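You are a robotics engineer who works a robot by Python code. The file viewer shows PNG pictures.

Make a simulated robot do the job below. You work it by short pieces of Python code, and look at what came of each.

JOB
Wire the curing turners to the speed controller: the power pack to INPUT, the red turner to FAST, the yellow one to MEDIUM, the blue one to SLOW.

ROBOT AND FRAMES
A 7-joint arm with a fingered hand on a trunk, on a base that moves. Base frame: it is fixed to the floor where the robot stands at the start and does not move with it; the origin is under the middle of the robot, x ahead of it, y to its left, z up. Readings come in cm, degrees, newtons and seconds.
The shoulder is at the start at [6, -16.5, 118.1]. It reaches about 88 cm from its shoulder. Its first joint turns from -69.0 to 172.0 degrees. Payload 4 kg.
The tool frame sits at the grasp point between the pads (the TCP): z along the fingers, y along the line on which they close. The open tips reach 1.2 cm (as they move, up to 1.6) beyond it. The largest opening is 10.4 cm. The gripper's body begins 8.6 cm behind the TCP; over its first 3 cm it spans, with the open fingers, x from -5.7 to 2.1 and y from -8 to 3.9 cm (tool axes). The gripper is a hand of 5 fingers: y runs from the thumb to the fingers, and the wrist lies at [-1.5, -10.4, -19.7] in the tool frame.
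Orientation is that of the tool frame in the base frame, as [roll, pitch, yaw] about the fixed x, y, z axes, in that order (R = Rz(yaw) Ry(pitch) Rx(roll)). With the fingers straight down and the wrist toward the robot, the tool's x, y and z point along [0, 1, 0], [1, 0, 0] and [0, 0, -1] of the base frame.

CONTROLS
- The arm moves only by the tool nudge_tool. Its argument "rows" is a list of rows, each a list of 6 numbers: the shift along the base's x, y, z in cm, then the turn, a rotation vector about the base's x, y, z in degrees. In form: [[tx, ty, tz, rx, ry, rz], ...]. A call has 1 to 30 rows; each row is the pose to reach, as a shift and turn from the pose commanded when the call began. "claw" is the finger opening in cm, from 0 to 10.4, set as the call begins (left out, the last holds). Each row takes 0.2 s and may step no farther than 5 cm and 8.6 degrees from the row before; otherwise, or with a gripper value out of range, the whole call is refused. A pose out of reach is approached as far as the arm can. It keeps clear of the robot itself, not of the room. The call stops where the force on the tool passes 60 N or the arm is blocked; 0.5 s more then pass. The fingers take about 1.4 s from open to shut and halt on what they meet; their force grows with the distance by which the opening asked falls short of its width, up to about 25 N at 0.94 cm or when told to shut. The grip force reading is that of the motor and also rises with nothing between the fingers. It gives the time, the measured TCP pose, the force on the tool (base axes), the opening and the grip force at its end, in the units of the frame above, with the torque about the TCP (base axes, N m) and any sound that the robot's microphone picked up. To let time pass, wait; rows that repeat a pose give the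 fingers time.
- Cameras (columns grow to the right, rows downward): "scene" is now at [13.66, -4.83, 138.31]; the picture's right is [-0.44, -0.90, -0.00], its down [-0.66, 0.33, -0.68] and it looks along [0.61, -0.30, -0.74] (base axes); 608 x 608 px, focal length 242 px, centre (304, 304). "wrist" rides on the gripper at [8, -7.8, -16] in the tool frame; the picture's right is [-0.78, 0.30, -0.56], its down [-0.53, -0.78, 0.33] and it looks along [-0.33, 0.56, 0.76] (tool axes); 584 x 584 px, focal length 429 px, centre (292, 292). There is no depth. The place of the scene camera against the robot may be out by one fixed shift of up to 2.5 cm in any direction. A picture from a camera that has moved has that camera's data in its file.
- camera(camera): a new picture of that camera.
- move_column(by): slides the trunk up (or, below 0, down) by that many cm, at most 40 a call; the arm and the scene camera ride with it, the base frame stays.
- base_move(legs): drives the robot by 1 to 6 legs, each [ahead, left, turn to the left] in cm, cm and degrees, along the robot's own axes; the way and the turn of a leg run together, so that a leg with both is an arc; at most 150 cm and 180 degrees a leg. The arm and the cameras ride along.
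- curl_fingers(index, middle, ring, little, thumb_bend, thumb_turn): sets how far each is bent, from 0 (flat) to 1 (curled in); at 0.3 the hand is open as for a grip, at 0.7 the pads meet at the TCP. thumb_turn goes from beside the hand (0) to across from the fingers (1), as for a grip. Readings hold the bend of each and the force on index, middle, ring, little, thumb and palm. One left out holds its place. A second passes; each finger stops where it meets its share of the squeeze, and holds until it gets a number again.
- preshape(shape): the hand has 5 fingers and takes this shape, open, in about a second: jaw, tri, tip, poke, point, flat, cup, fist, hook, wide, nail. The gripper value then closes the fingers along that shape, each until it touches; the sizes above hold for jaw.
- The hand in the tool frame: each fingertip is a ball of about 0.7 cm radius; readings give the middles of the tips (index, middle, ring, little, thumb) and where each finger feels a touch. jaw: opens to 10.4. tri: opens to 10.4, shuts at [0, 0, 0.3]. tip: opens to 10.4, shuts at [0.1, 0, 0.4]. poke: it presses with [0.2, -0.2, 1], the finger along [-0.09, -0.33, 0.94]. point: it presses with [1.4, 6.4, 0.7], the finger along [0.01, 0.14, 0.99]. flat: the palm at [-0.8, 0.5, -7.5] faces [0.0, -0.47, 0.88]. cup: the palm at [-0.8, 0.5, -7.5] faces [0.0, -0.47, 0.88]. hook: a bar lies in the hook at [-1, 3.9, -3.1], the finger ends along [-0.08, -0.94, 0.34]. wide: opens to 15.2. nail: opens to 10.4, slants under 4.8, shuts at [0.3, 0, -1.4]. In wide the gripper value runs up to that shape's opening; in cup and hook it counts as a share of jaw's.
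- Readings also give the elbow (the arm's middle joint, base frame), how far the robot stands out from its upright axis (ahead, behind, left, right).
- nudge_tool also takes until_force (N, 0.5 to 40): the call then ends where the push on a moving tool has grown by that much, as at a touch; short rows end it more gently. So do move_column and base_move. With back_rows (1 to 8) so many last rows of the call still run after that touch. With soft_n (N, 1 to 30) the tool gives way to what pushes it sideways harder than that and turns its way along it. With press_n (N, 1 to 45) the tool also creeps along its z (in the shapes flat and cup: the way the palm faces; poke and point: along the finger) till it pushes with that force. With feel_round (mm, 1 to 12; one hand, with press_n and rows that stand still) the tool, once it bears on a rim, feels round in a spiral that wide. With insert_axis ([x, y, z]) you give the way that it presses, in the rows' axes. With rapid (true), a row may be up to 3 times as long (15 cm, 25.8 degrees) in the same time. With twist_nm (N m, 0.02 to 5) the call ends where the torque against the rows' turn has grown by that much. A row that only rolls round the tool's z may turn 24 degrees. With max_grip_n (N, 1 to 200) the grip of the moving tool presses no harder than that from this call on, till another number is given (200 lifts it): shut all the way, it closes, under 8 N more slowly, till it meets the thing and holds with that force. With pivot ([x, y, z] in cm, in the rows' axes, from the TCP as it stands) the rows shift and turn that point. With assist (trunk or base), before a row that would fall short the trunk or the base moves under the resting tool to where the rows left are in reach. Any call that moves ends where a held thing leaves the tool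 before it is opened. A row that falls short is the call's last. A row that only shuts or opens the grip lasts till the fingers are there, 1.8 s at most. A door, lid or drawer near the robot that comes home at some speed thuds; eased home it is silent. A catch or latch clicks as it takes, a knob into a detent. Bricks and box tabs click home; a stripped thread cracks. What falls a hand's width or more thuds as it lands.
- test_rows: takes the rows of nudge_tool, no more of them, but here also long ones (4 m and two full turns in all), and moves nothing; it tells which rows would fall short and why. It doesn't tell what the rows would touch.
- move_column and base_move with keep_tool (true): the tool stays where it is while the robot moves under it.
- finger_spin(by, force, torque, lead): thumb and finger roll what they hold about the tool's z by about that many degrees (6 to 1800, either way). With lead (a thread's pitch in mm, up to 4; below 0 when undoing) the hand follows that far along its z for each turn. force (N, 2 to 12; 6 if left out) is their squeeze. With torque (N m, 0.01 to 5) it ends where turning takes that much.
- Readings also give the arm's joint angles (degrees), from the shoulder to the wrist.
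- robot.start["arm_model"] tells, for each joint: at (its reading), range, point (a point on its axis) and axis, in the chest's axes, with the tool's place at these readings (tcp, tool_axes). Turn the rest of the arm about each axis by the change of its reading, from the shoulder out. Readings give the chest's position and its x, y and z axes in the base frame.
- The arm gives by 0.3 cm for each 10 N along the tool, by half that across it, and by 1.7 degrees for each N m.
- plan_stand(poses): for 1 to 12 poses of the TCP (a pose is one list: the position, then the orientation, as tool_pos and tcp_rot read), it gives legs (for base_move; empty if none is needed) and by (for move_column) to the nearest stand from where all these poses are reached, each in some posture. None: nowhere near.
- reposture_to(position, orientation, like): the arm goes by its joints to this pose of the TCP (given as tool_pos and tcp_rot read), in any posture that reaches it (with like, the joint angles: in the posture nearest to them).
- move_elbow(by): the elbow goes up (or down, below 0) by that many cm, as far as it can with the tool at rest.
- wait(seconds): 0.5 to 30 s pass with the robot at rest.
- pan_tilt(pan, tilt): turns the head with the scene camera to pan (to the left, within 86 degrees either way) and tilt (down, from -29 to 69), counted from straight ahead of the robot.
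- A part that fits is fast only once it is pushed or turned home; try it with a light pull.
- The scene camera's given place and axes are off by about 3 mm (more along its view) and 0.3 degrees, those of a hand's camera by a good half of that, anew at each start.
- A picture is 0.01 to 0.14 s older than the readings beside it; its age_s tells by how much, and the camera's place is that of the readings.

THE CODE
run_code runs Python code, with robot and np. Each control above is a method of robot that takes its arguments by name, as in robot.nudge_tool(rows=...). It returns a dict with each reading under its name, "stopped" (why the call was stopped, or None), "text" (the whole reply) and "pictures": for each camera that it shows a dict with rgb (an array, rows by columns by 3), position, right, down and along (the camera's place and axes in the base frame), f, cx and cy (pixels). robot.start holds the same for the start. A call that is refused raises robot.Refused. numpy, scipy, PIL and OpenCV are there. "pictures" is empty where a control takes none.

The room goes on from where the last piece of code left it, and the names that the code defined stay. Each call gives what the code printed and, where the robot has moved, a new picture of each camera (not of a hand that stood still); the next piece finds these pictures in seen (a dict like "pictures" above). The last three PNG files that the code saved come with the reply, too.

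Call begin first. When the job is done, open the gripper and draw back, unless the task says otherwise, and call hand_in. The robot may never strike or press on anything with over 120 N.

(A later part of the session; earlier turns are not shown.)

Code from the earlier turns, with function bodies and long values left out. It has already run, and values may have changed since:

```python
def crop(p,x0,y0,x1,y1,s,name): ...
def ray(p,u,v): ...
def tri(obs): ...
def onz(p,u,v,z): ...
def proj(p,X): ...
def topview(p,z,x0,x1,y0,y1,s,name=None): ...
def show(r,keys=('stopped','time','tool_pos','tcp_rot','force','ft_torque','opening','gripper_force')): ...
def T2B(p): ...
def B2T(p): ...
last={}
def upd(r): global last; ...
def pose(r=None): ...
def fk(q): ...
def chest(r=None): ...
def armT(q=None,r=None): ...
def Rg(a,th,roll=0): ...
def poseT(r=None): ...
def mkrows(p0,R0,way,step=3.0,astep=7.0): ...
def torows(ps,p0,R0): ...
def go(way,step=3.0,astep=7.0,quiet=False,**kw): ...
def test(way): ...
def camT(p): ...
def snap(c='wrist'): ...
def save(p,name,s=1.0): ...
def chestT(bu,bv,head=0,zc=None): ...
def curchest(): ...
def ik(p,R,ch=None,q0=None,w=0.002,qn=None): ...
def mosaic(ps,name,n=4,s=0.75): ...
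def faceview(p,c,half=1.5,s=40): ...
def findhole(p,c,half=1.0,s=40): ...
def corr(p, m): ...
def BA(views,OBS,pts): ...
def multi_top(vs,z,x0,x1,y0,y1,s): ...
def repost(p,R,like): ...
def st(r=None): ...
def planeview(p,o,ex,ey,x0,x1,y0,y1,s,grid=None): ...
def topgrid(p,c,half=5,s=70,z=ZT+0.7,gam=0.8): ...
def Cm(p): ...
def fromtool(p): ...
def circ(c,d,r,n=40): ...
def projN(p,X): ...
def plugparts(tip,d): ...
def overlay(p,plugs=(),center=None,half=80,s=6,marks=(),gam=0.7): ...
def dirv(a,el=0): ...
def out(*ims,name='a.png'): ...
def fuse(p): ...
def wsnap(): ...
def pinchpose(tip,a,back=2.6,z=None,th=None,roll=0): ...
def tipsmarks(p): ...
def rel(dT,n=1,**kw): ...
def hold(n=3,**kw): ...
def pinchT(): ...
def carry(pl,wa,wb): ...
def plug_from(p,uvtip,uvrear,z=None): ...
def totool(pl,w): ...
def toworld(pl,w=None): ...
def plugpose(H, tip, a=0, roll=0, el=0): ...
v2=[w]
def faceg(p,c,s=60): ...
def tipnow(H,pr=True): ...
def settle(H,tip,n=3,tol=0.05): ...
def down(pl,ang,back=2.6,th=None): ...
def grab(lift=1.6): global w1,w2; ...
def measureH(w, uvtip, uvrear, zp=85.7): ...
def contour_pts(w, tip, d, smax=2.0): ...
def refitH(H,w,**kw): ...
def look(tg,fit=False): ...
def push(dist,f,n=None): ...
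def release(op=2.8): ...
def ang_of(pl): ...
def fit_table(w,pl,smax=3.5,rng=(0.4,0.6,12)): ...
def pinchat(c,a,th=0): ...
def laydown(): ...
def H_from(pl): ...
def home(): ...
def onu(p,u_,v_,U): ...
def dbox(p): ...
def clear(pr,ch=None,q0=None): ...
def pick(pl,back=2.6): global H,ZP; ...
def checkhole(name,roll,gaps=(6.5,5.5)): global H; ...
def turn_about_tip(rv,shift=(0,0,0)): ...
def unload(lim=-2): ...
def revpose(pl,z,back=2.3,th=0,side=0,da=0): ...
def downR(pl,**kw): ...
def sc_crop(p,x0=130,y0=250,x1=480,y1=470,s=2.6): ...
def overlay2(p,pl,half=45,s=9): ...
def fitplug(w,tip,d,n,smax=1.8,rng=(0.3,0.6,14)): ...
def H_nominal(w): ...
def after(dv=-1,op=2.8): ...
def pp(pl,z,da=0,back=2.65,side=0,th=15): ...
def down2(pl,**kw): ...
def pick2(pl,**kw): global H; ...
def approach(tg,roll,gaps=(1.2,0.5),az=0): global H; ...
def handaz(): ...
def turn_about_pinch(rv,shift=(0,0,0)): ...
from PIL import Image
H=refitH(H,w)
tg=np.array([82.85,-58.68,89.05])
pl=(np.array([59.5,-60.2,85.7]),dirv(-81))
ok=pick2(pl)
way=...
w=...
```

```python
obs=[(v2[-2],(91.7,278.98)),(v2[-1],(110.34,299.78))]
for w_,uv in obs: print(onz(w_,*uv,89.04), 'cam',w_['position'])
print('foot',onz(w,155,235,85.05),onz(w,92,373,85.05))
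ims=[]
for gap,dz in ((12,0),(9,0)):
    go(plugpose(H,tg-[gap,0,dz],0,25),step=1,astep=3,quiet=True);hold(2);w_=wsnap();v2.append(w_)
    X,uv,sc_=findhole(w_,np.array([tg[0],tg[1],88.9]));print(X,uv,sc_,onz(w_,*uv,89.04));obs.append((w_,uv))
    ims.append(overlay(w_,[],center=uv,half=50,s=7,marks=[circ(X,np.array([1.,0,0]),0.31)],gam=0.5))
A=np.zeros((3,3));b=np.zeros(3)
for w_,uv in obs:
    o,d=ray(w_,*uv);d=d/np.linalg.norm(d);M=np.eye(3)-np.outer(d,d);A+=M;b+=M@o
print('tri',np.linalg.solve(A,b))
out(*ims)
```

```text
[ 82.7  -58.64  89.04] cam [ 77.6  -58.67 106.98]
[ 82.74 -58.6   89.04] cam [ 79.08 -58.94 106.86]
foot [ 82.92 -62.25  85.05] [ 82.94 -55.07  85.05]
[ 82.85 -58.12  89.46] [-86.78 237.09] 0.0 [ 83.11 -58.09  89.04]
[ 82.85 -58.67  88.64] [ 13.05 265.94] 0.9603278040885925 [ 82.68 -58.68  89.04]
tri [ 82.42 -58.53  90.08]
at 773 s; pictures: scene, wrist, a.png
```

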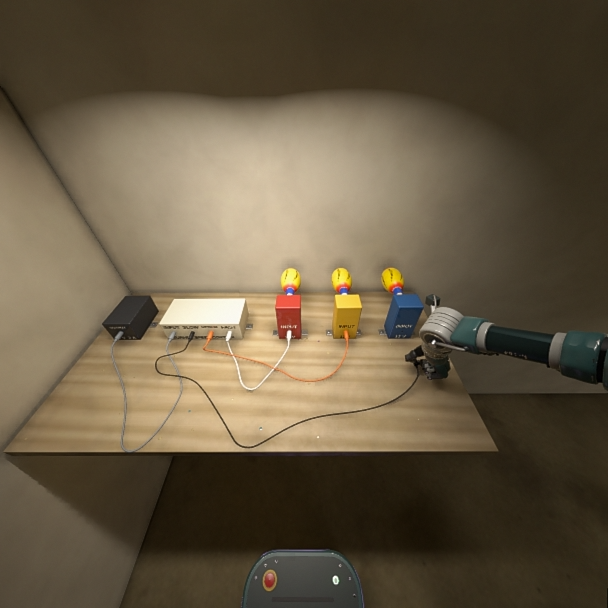

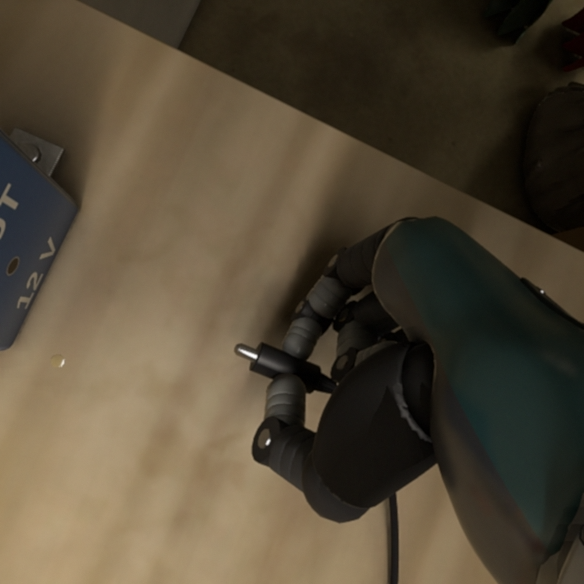

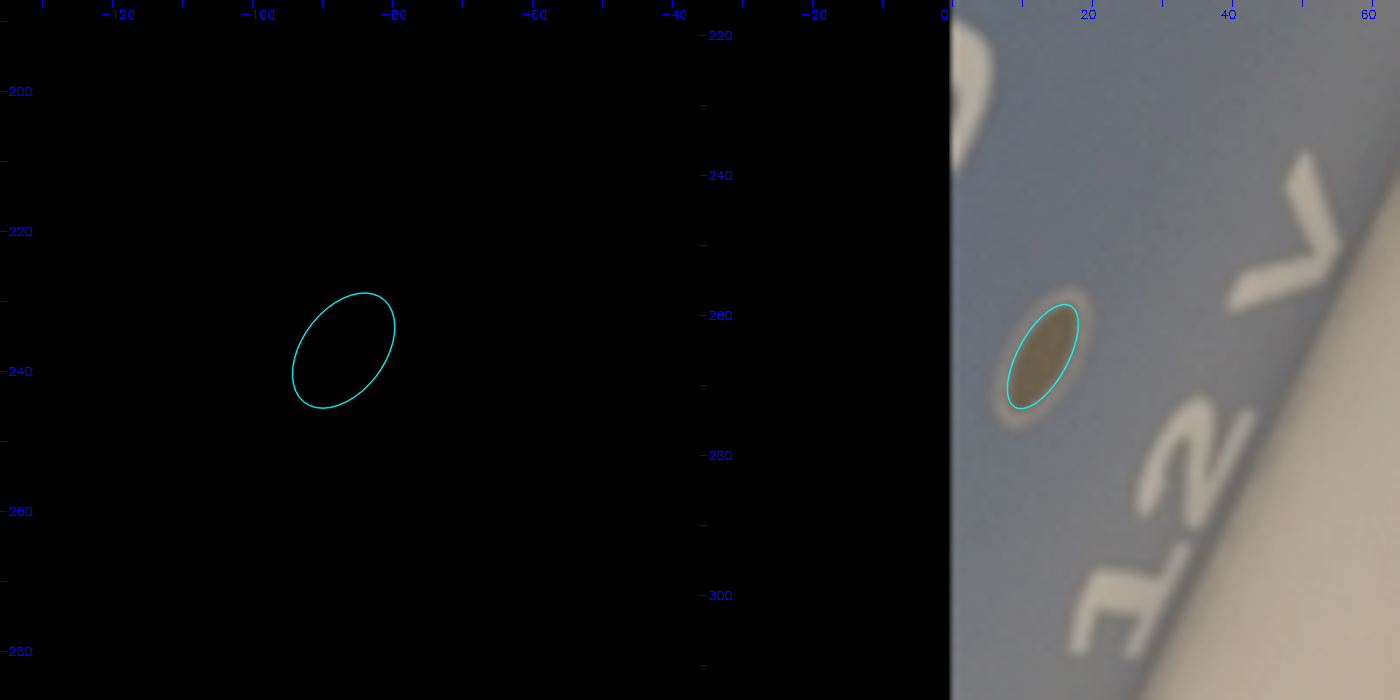

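```python
tg=np.array([82.78,-58.62,89.0])
go(plugpose(H,tg-[4,0,0],-2,25),step=1,astep=3,until_force=4,quiet=True)
w=approach(tg,25,(2.2,1.1),az=-2);st();print(handaz())
out(look(tg))
```

```text
H [ 2.86 -0.23 -0.64] [ 0.97 -0.03  0.26]
 gap 2.2 err [-0.19  0.13 -0.14] az -3.3
H [ 2.86 -0.22 -0.64] [ 0.97 -0.02  0.26]
 gap 1.1 err [0.05 0.01 0.04] az -2.7
t 779.0 stop None | T [ 79.01 -58.14  87.62] | F [-0.34 -0.34  0.08] | open 0.57 ff [10.3, 0.0, 0.0, 0.1, 10.2, 0.0] | q [  88.   48. -117.   77. -105.   61.  -41.] | ['touch: [[0.41, 0.47, -1.29], -, -, -, [0.34, -0.79, -1.41]]']
-3.8
tip [ 81.63 -58.63  88.96] az -2.7 el -0.3
at 779 s; pictures: scene, wrist, a.png
```

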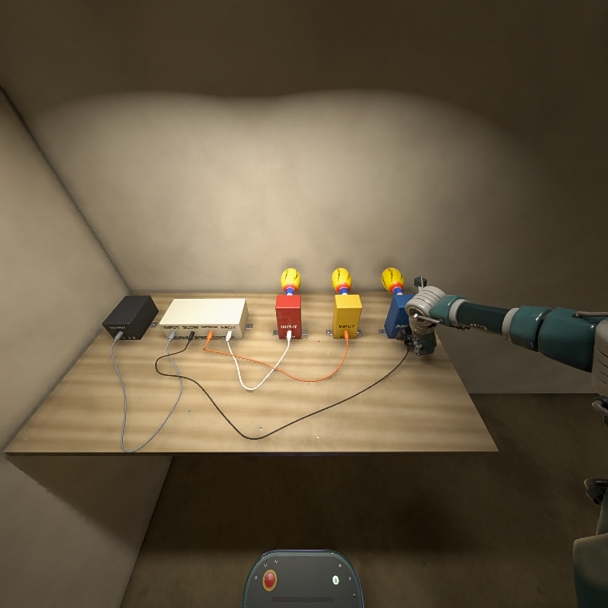

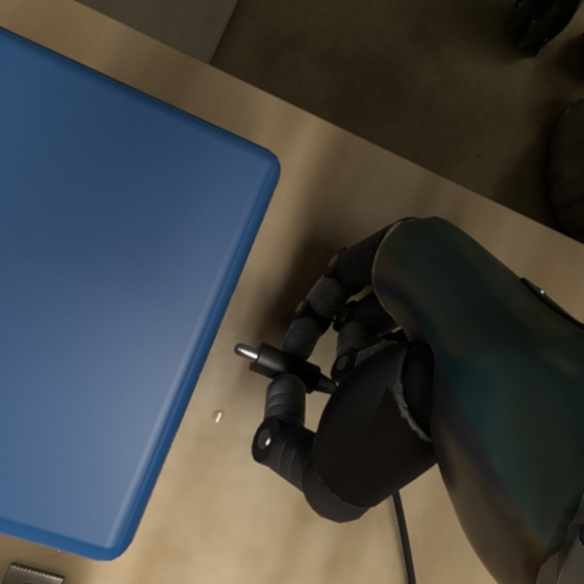

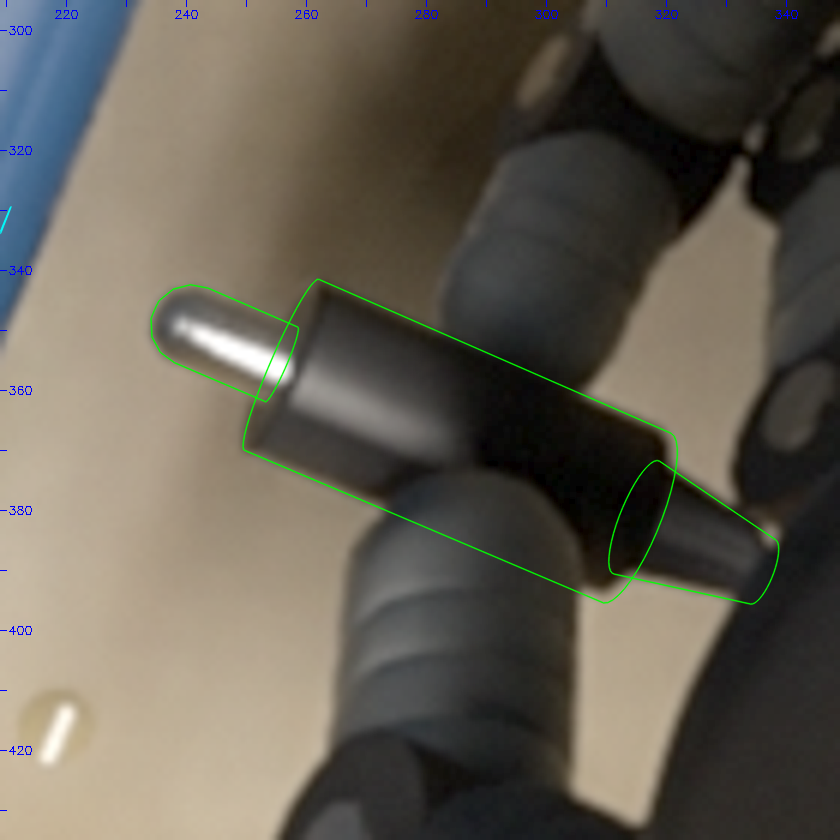

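```python
rel([0,0,0.05],1)
s_=push(1.9,4)
out(look(tg))
```

```text
t 783.5 stop stopped in row 18: the force on the tool changed by as much as was asked; the commanded pose now lies on the row's line, as far along as the tool got | T [ 80.6  -58.03  87.7 ] | F [-1.28 -0.69 -0.1 ] | open 0.51 ff [23.2, 0.1, 0.1, 0.0, 22.4, 0.1] | q [  87.   46. -116.   73. -103.   61.  -44.] | ['touch: [[0.39, 0.52, -1.23], -, -, -, [0.4, -0.79, -1.45]]', "stopped in row 18: the force on the tool changed by as much as was asked; the commanded pose now lies on the row's line, as far along as the tool got"]
 F [-0.2  -0.13  0.81]
tip [ 83.2  -58.57  88.97] az -2.7 el -0.2
at 784 s; pictures: scene, wrist, a.png
```

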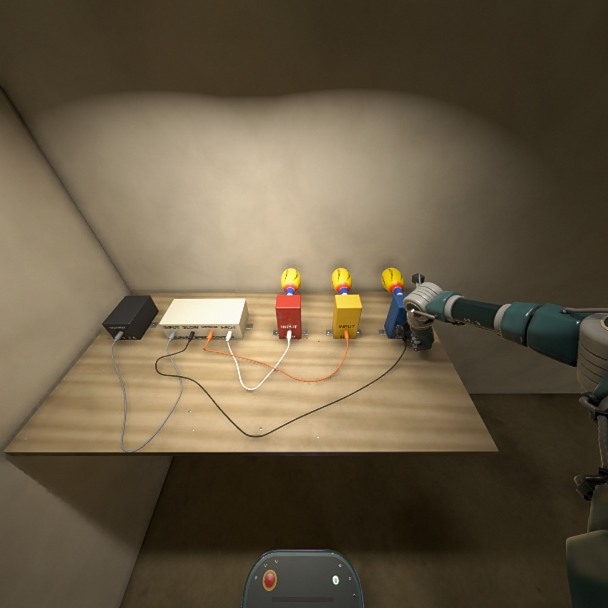

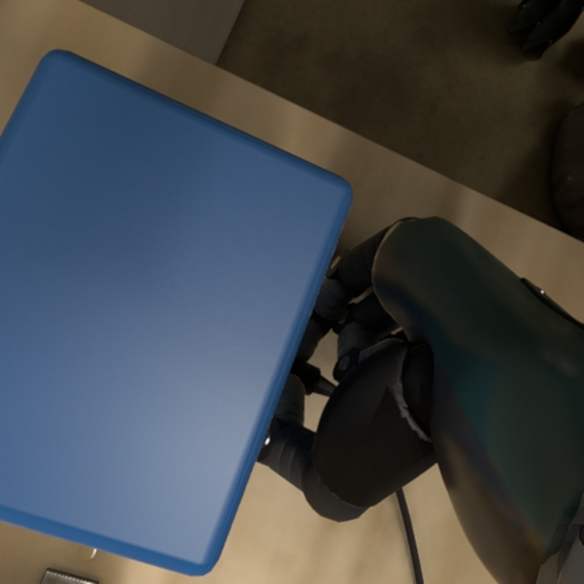

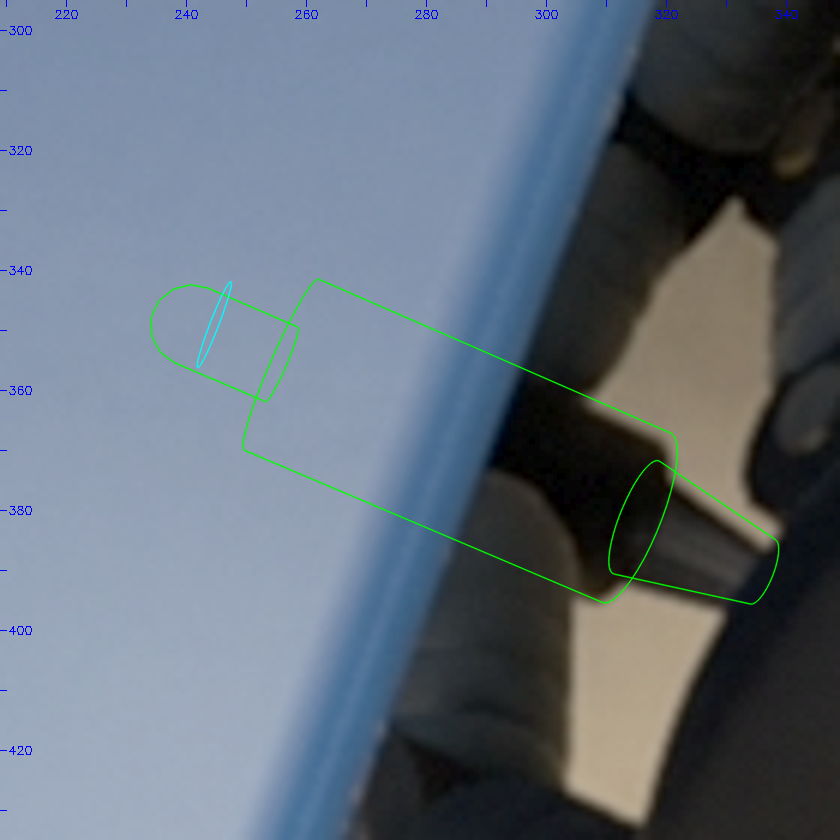

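```python
rel([0,-0.06,0.1],1);upd(robot.wait(seconds=0.5));st()
s_=push(1.9,18);print('snap',s_)
out(look(tg))
```

```text
t 785.6 stop None | T [ 80.46 -58.21  87.85] | F [-0.88 -0.49 -1.25] | open 0.53 ff [11.1, 0.0, 0.1, 0.1, 9.9, 0.1] | q [  88.   46. -116.   73. -103.   61.  -44.] | ['touch: [[0.47, 0.31, -1.29], -, -, -, [0.46, -0.84, -1.45]]']
t 789.8 stop stopped in row 18: the force on the tool changed by as much as was asked; the commanded pose now lies on the row's line, as far along as the tool got | T [ 81.51 -58.21  87.79] | F [-8.88 -0.59  1.9 ] | open 0.48 ff [24.9, 0.1, 0.0, 0.0, 24.0, 0.1] | q [  87.   45. -115.   70. -102.   61.  -46.] | ['touch: [[0.31, 0.47, -1.25], -, -, -, [0.19, -0.7, -1.32]]', 'heard: snap', "stopped in row 18: the force on the tool changed by as much as was asked; the commanded pose now lies on the row's line, as far along as the tool got"]
 F [-7.34 -0.64  0.99]
snap True
tip [ 84.13 -58.72  89.05] az -2.9 el -0.4
at 790 s; pictures: scene, wrist, a.png
```

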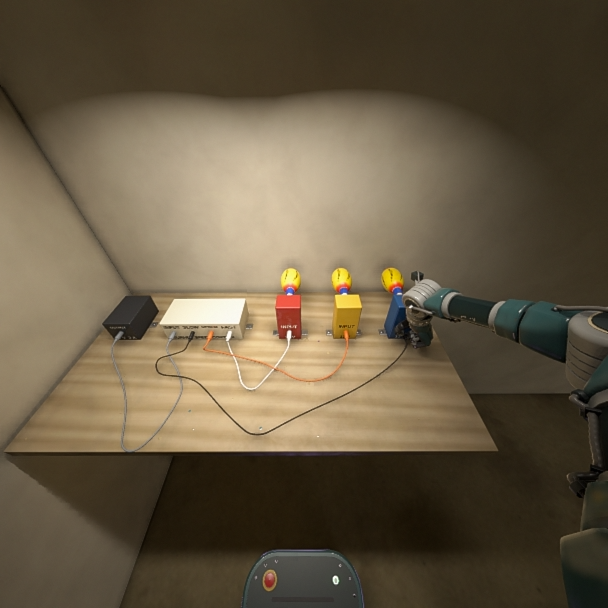

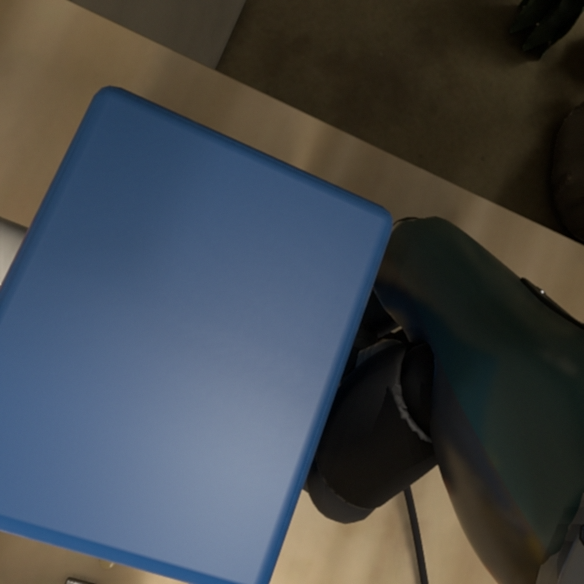

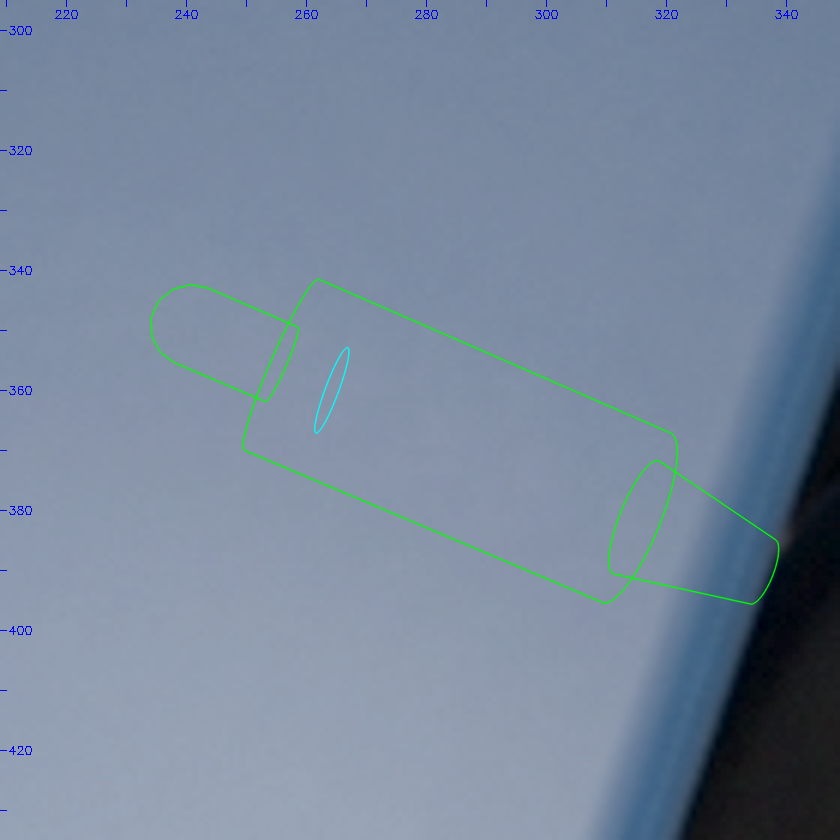

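```python
w=after(-1,2.8)
```

```text
t 792.9 stop None | T [ 81.32 -58.25  87.84] | F [ 1.02 -2.92 -1.06] | open 0.46 ff [25.5, 0.1, 0.0, 0.0, 22.2, 0.0] | q [  87.   45. -115.   71. -102.   61.  -45.] | ['touch: [[0.31, 0.51, -1.34], -, -, -, [0.28, -0.68, -1.27]]']
tip [ 83.95 -58.71  89.14] az -2.8 el -0.3
t 795.2 stop None | T [ 81.27 -58.2   87.78] | F [ 0.33 -0.86 -0.14] | open 2.87 ff [0.1, 0.0, 0.0, 0.1, 0.1, 0.1] | q [  87.   45. -115.   71. -102.   61.  -45.] | []
t 797.8 stop None | T [ 80.02 -59.58  90.93] | F [0.23 0.36 0.1 ] | open 2.87 ff [0.0, 0.0, 0.0, 0.0, 0.1, 0.0] | q [  90.   50. -115.   76. -103.   64.  -46.] | []
t 799.1 stop None | T [ 72.98 -60.59  93.9 ] | F [-0.61 -0.03  0.6 ] | open 2.87 ff [0.0, 0.0, 0.0, 0.0, 0.0, 0.0] | q [  96.   62. -115.   95. -108.   69.  -40.] | []
at 799 s; pictures: scene, wrist, a.png
```

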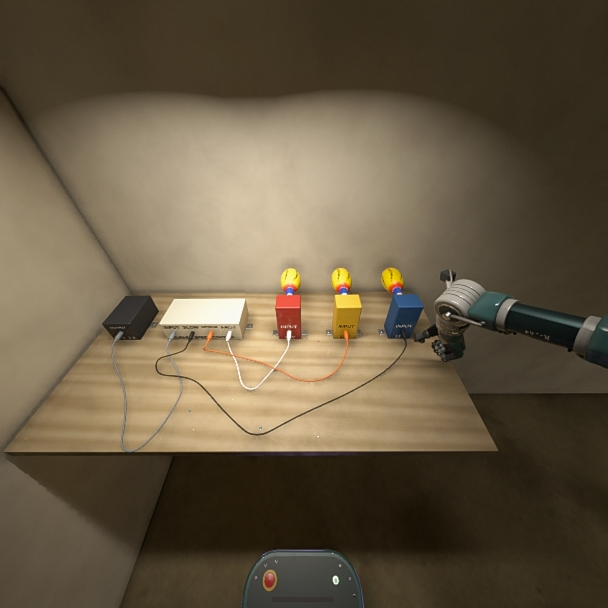

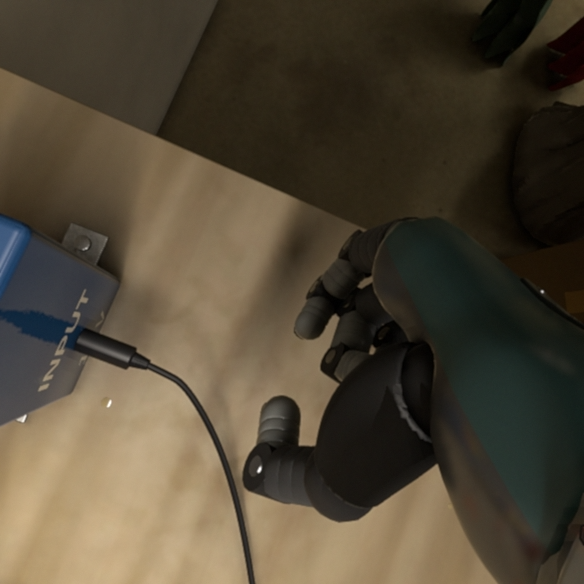

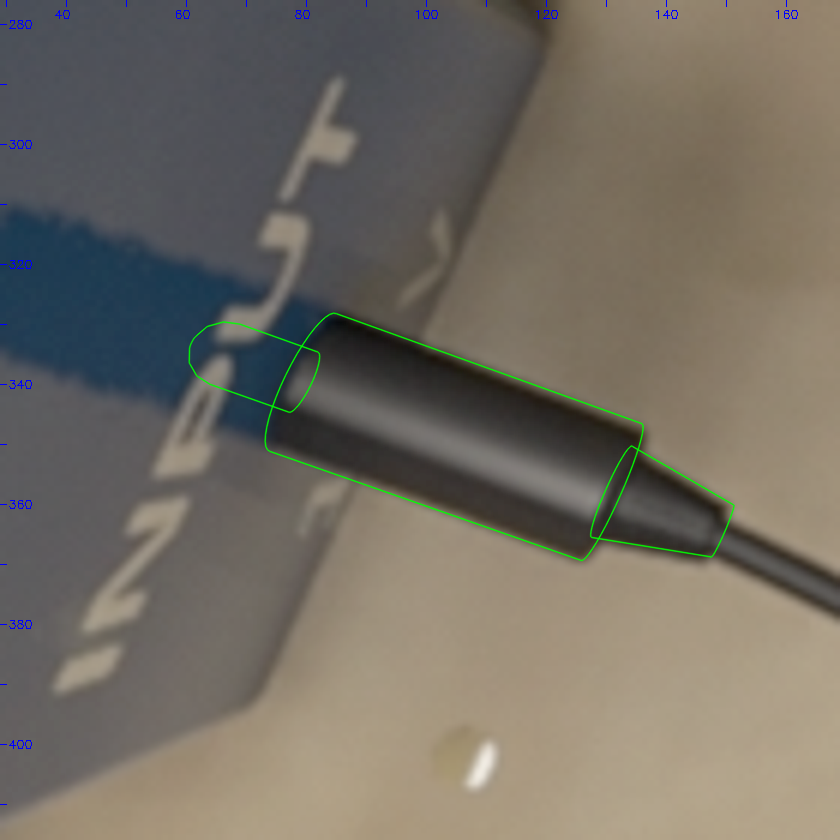

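```python
ex=np.array([1.,0,0])
def chk(w,v,u=82.85): return overlay(w,[(np.array([u+0.97,v,89.0]),ex)],half=50,s=5)
rel([-1,0,2],2)
ims=[]
for v in (-40.62,-22.62):
    p,R=poseT();go((np.array([72,v-2,96.]),R),step=3,until_force=5,quiet=True);hold(2);st();w=wsnap();ims.append(chk(w,v))
out(*ims,name='a.png')
p,R=poseT();go((np.array([70,-24,102.]),R),step=3,until_force=5,quiet=True)
upd(robot.base_move(legs=[[0,26,0]]));st()
p,R=poseT();go((np.array([72,2,96.]),R),step=3,until_force=5,quiet=True);hold(2);st();w=wsnap()
out(chk(w,-3.62,82.9),chk(w,2.39,82.9),chk(w,8.39,82.9),name='b.png')
```

```text
t 808.0 stop None | T [ 72.05 -42.4   96.1 ] | F [ 0.1   0.05 -0.28] | open 2.87 ff [0.1, 0.1, 0.0, 0.0, 0.0, 0.0] | q [  95.   44. -112.  104. -107.   79.  -15.] | []
t 816.0 stop None | T [ 72.02 -24.74  95.92] | F [-0.07  0.17 -0.32] | open 2.87 ff [0.0, 0.1, 0.0, 0.0, 0.0, 0.0] | q [  93.   18. -108.   94. -102.   84.   -1.] | []
t 821.3 stop None | T [ 70.06   1.51 102.02] | F [ 0.94 -0.1   0.1 ] | open 2.87 ff [0.0, 0.0, 0.0, 0.0, 0.0, 0.0] | q [  98.   19. -103.  100.  -97.   90.    1.] | []
t 825.5 stop None | T [72.08  2.16 96.03] | F [-0.29 -0.01  0.2 ] | open 2.87 ff [0.0, 0.1, 0.0, 0.1, 0.1, 0.0] | q [  92.   17. -107.   93. -102.   85.   -0.] | []
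at 826 s; pictures: scene, wrist, a.png, b.png
```

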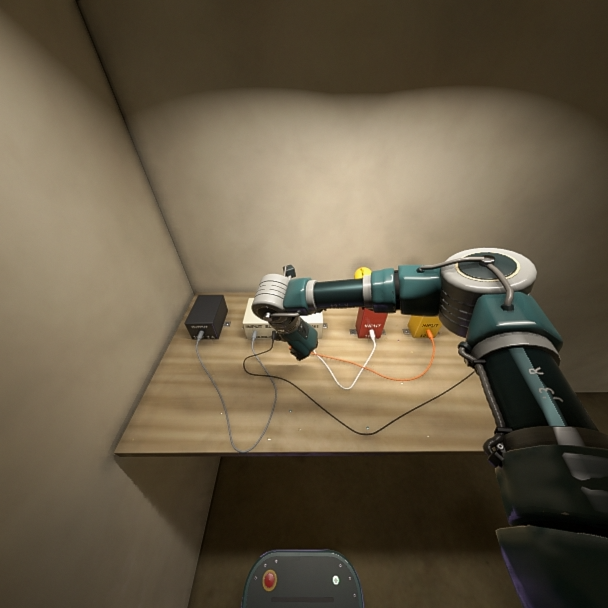

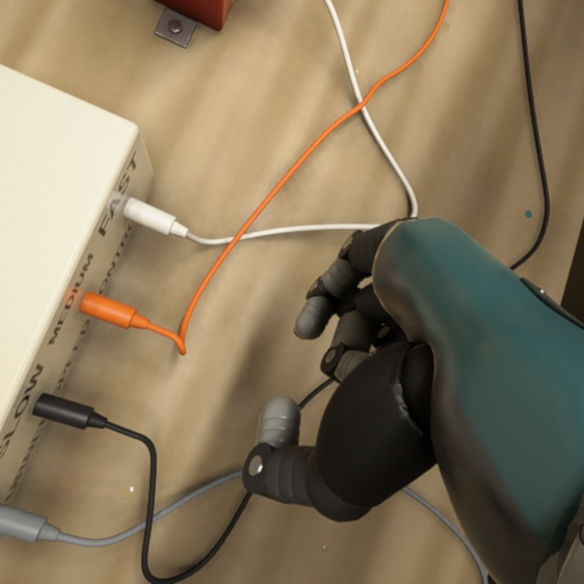

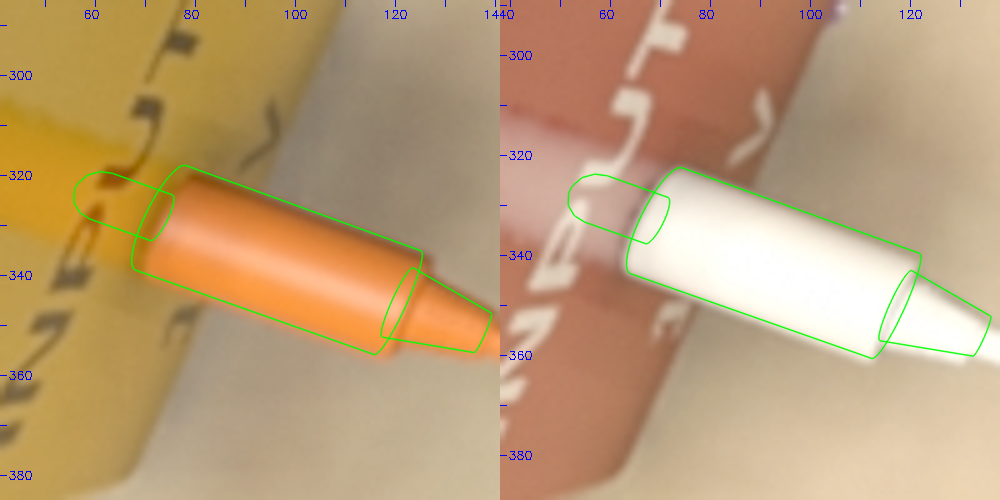

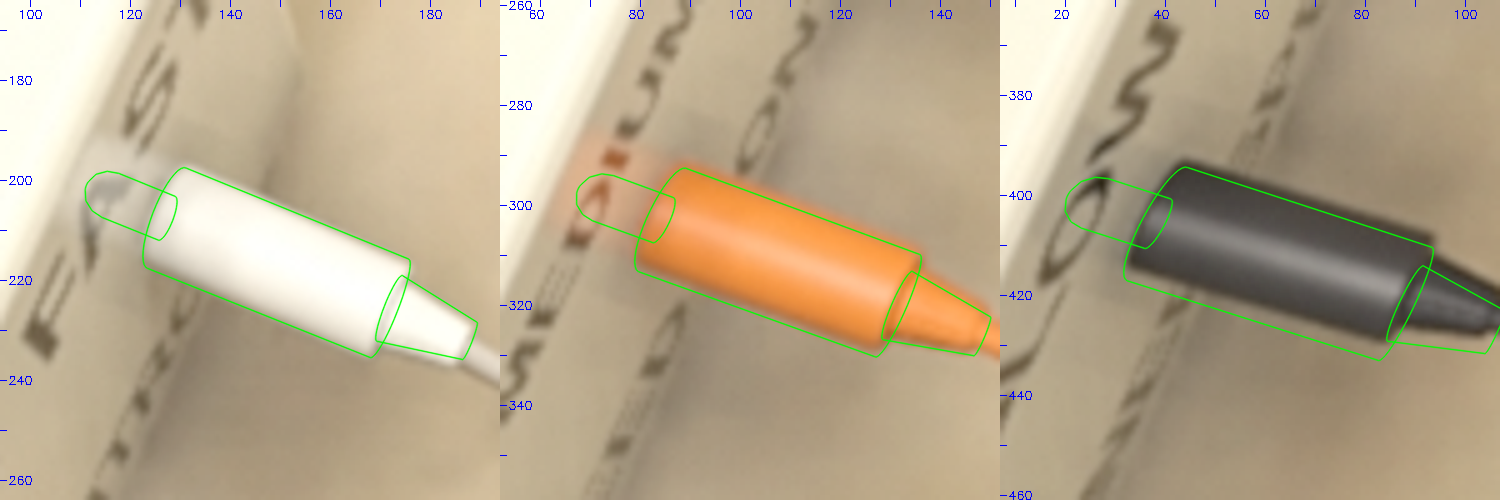

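```python
p,R=poseT();go((np.array([71,18,100.]),R),step=3,until_force=5,quiet=True);hold(2);st();w=wsnap()
print(proj(w,np.array([82,31.38,89])),proj(w,np.array([82,14.38,89])))
wA=w
p,R=poseT();print('wrist v',(p+R@np.array([-1.5,-10.4,-19.7])),'cam',w['position'])
go((np.array([72,24,102.]),R),step=3,until_force=5,quiet=True);hold(2);st();w=wsnap()
out(chk(wA,14.38,82.9),chk(w,31.38,82.9),name='a.png')
```

```text
t 833.3 stop None | T [71.   18.33 99.95] | F [-0.31  0.24  0.1 ] | open 2.87 ff [0.0, 0.0, 0.1, 0.1, 0.0, 0.0] | q [ 93.  -8. -98.  72. -97.  94.   1.] | []
[ 10.41 503.68] [123.3 249.1]
wrist v [ 64.92  20.57 121.31] cam [ 74.99  17.65 119.05]
t 836.7 stop None | T [ 71.98  23.99 102.  ] | F [ 0.34  0.29 -0.21] | open 2.87 ff [0.0, 0.1, 0.0, 0.0, 0.0, 0.0] | q [ 94. -19. -97.  56. -96.  96.  -5.] | []
at 837 s; pictures: scene, wrist, a.png
```

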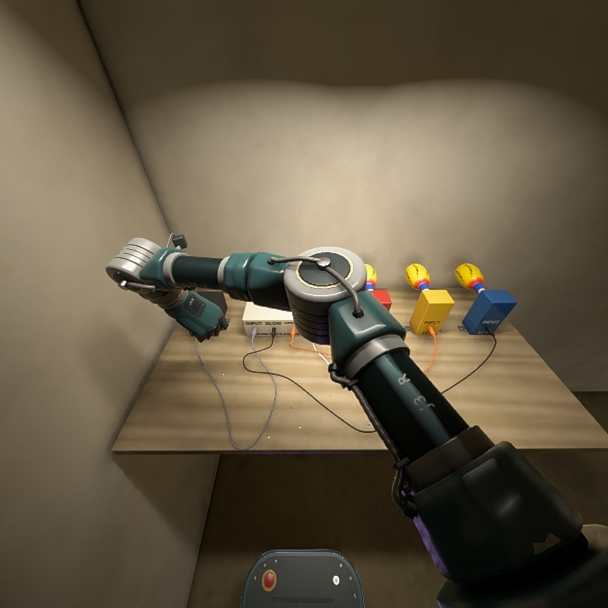

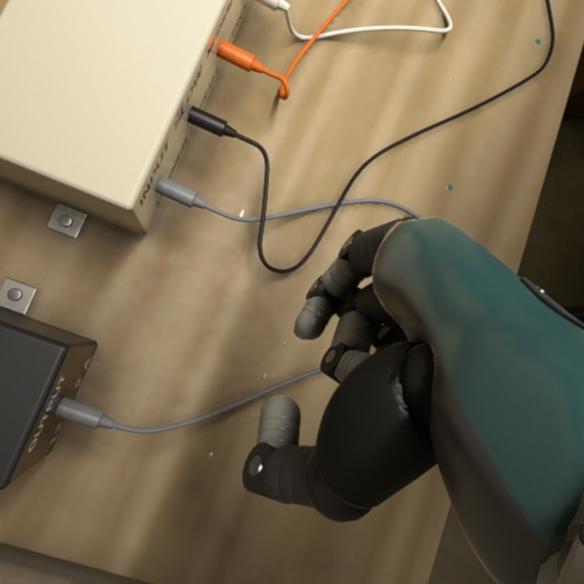

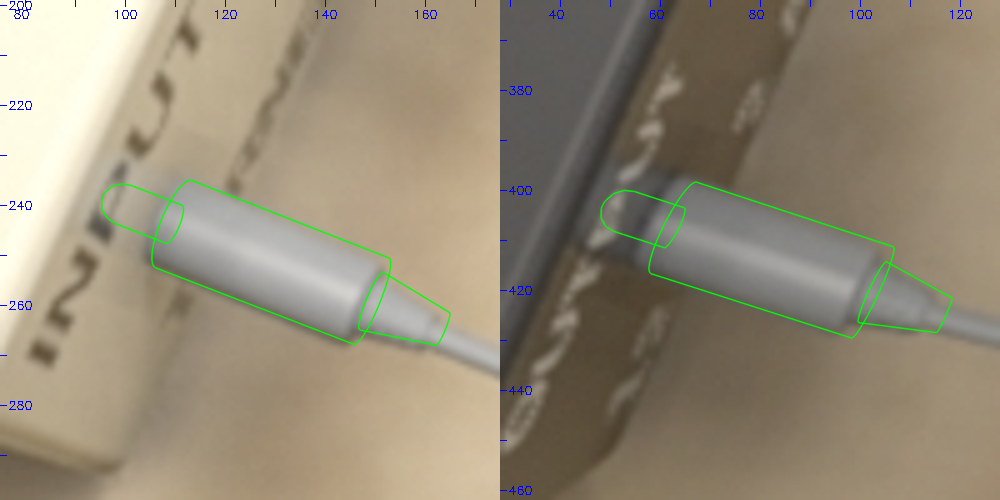

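```python
p,R=poseT()
way=[(np.array([68,10,108.]),R),(np.array([62,-45,110.]),R)]
print(test(way))
go(way,step=4,claw=6.0);
upd(robot.base_move(legs=[[-10,-20,0]]));st()
fr=[]
for i in range(4):
    s=snap('scene');fr.append(s);upd(robot.wait(seconds=1.3))
c=proj(s,np.array([98,-40.6,98.]));print(c)
x0,y0=int(c[0]-80),int(c[1]-30)
Image.fromarray(np.vstack([sc_crop(f,x0,y0,x0+160,y0+55,6) for f in fr])).save('a.png')
Image.fromarray(s['rgb']).resize((1216,1216),Image.LANCZOS).save('sc.png')
```

```text
every row is in reach
fingertips at the last pose, as now bent (base frame): [[50.2, -59.7, 110.3], [48.7, -58.0, 114.1], [47.1, -57.4, 114.6], [45.9, -57.0, 115.0], [51.3, -55.9, 112.3]]
t 841.5 stop None | T [ 62.07 -45.31 109.93] | F [ 0.08  0.12 -0.6 ] | open 6.0 ff [0.0, 0.0, 0.0, 0.1, 0.1, 0.0] | q [ 106.   88.  -93.  107. -103.   96.  -62.] | []
t 843.4 stop None | T [ 51.88 -65.21 109.99] | F [-0.77 -0.68 -0.3 ] | open 6.0 ff [0.1, 0.0, 0.1, 0.0, 0.1, 0.1] | q [ 106.   88.  -93.  107. -103.   96.  -62.] | []
[358.   260.46]
at 849 s; pictures: scene, wrist, a.png, sc.png
```

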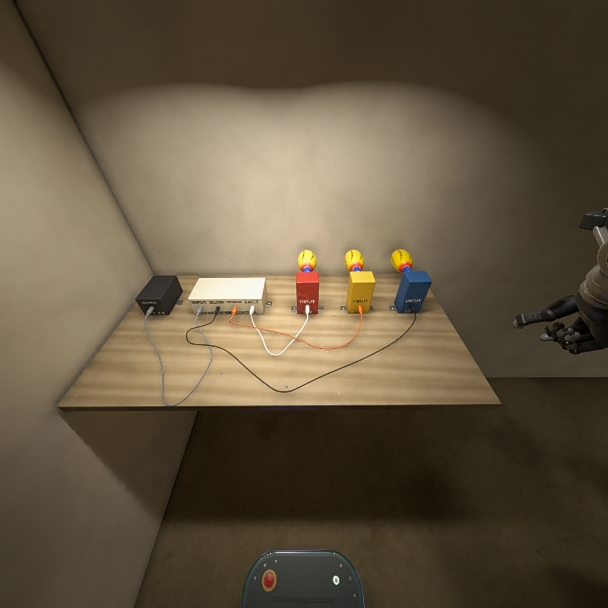

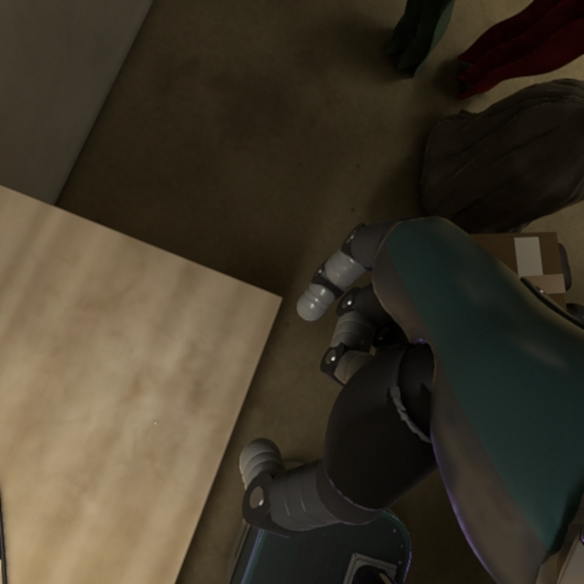

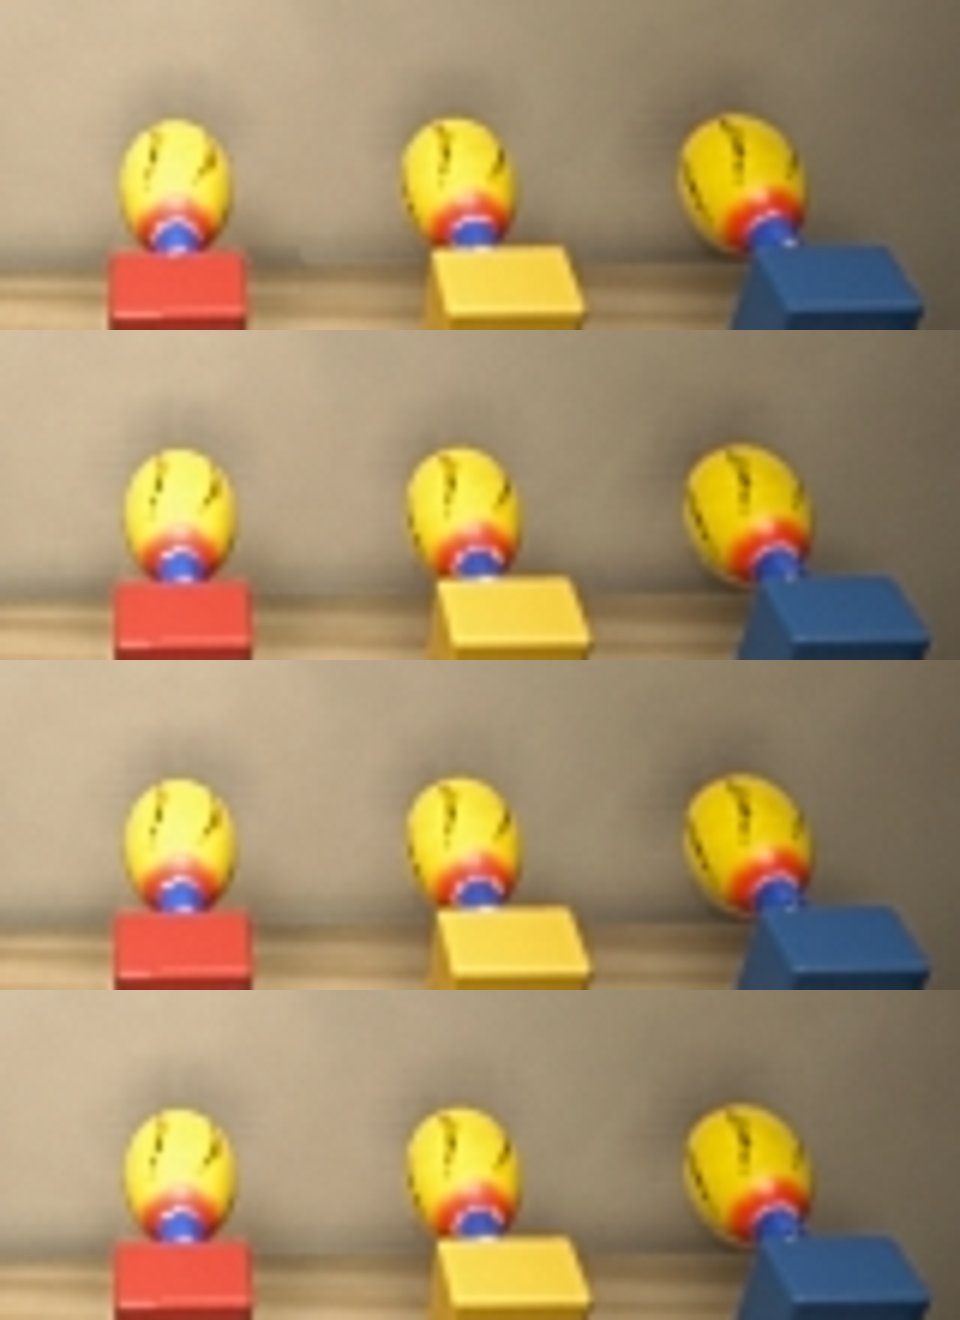

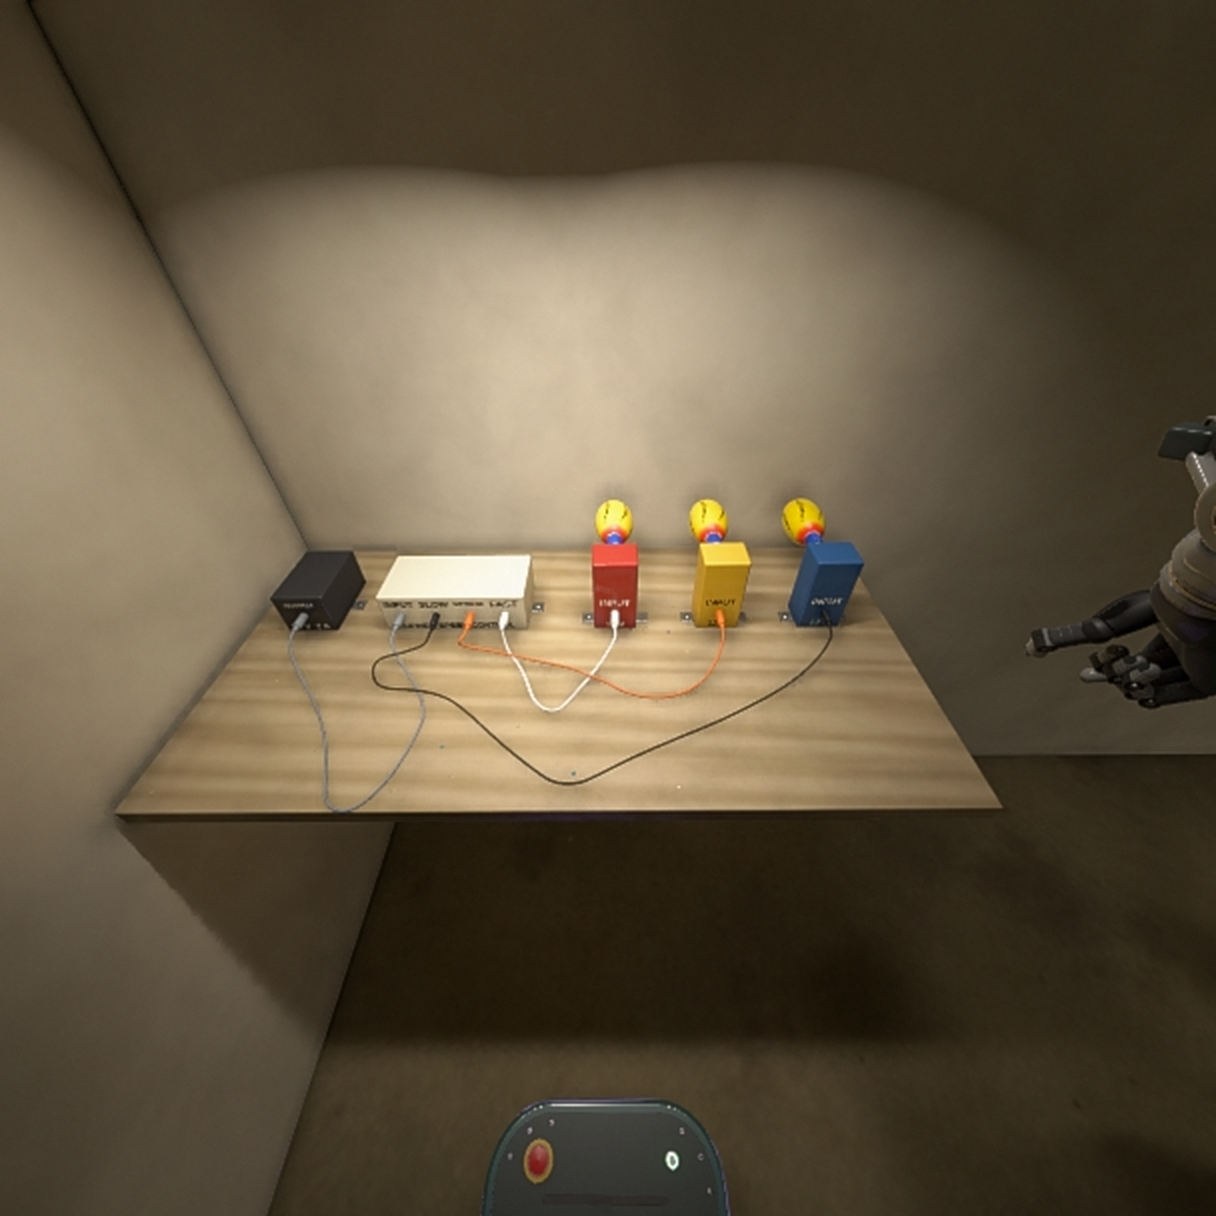

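Request:
hand_in()

```text
Handed in.
```

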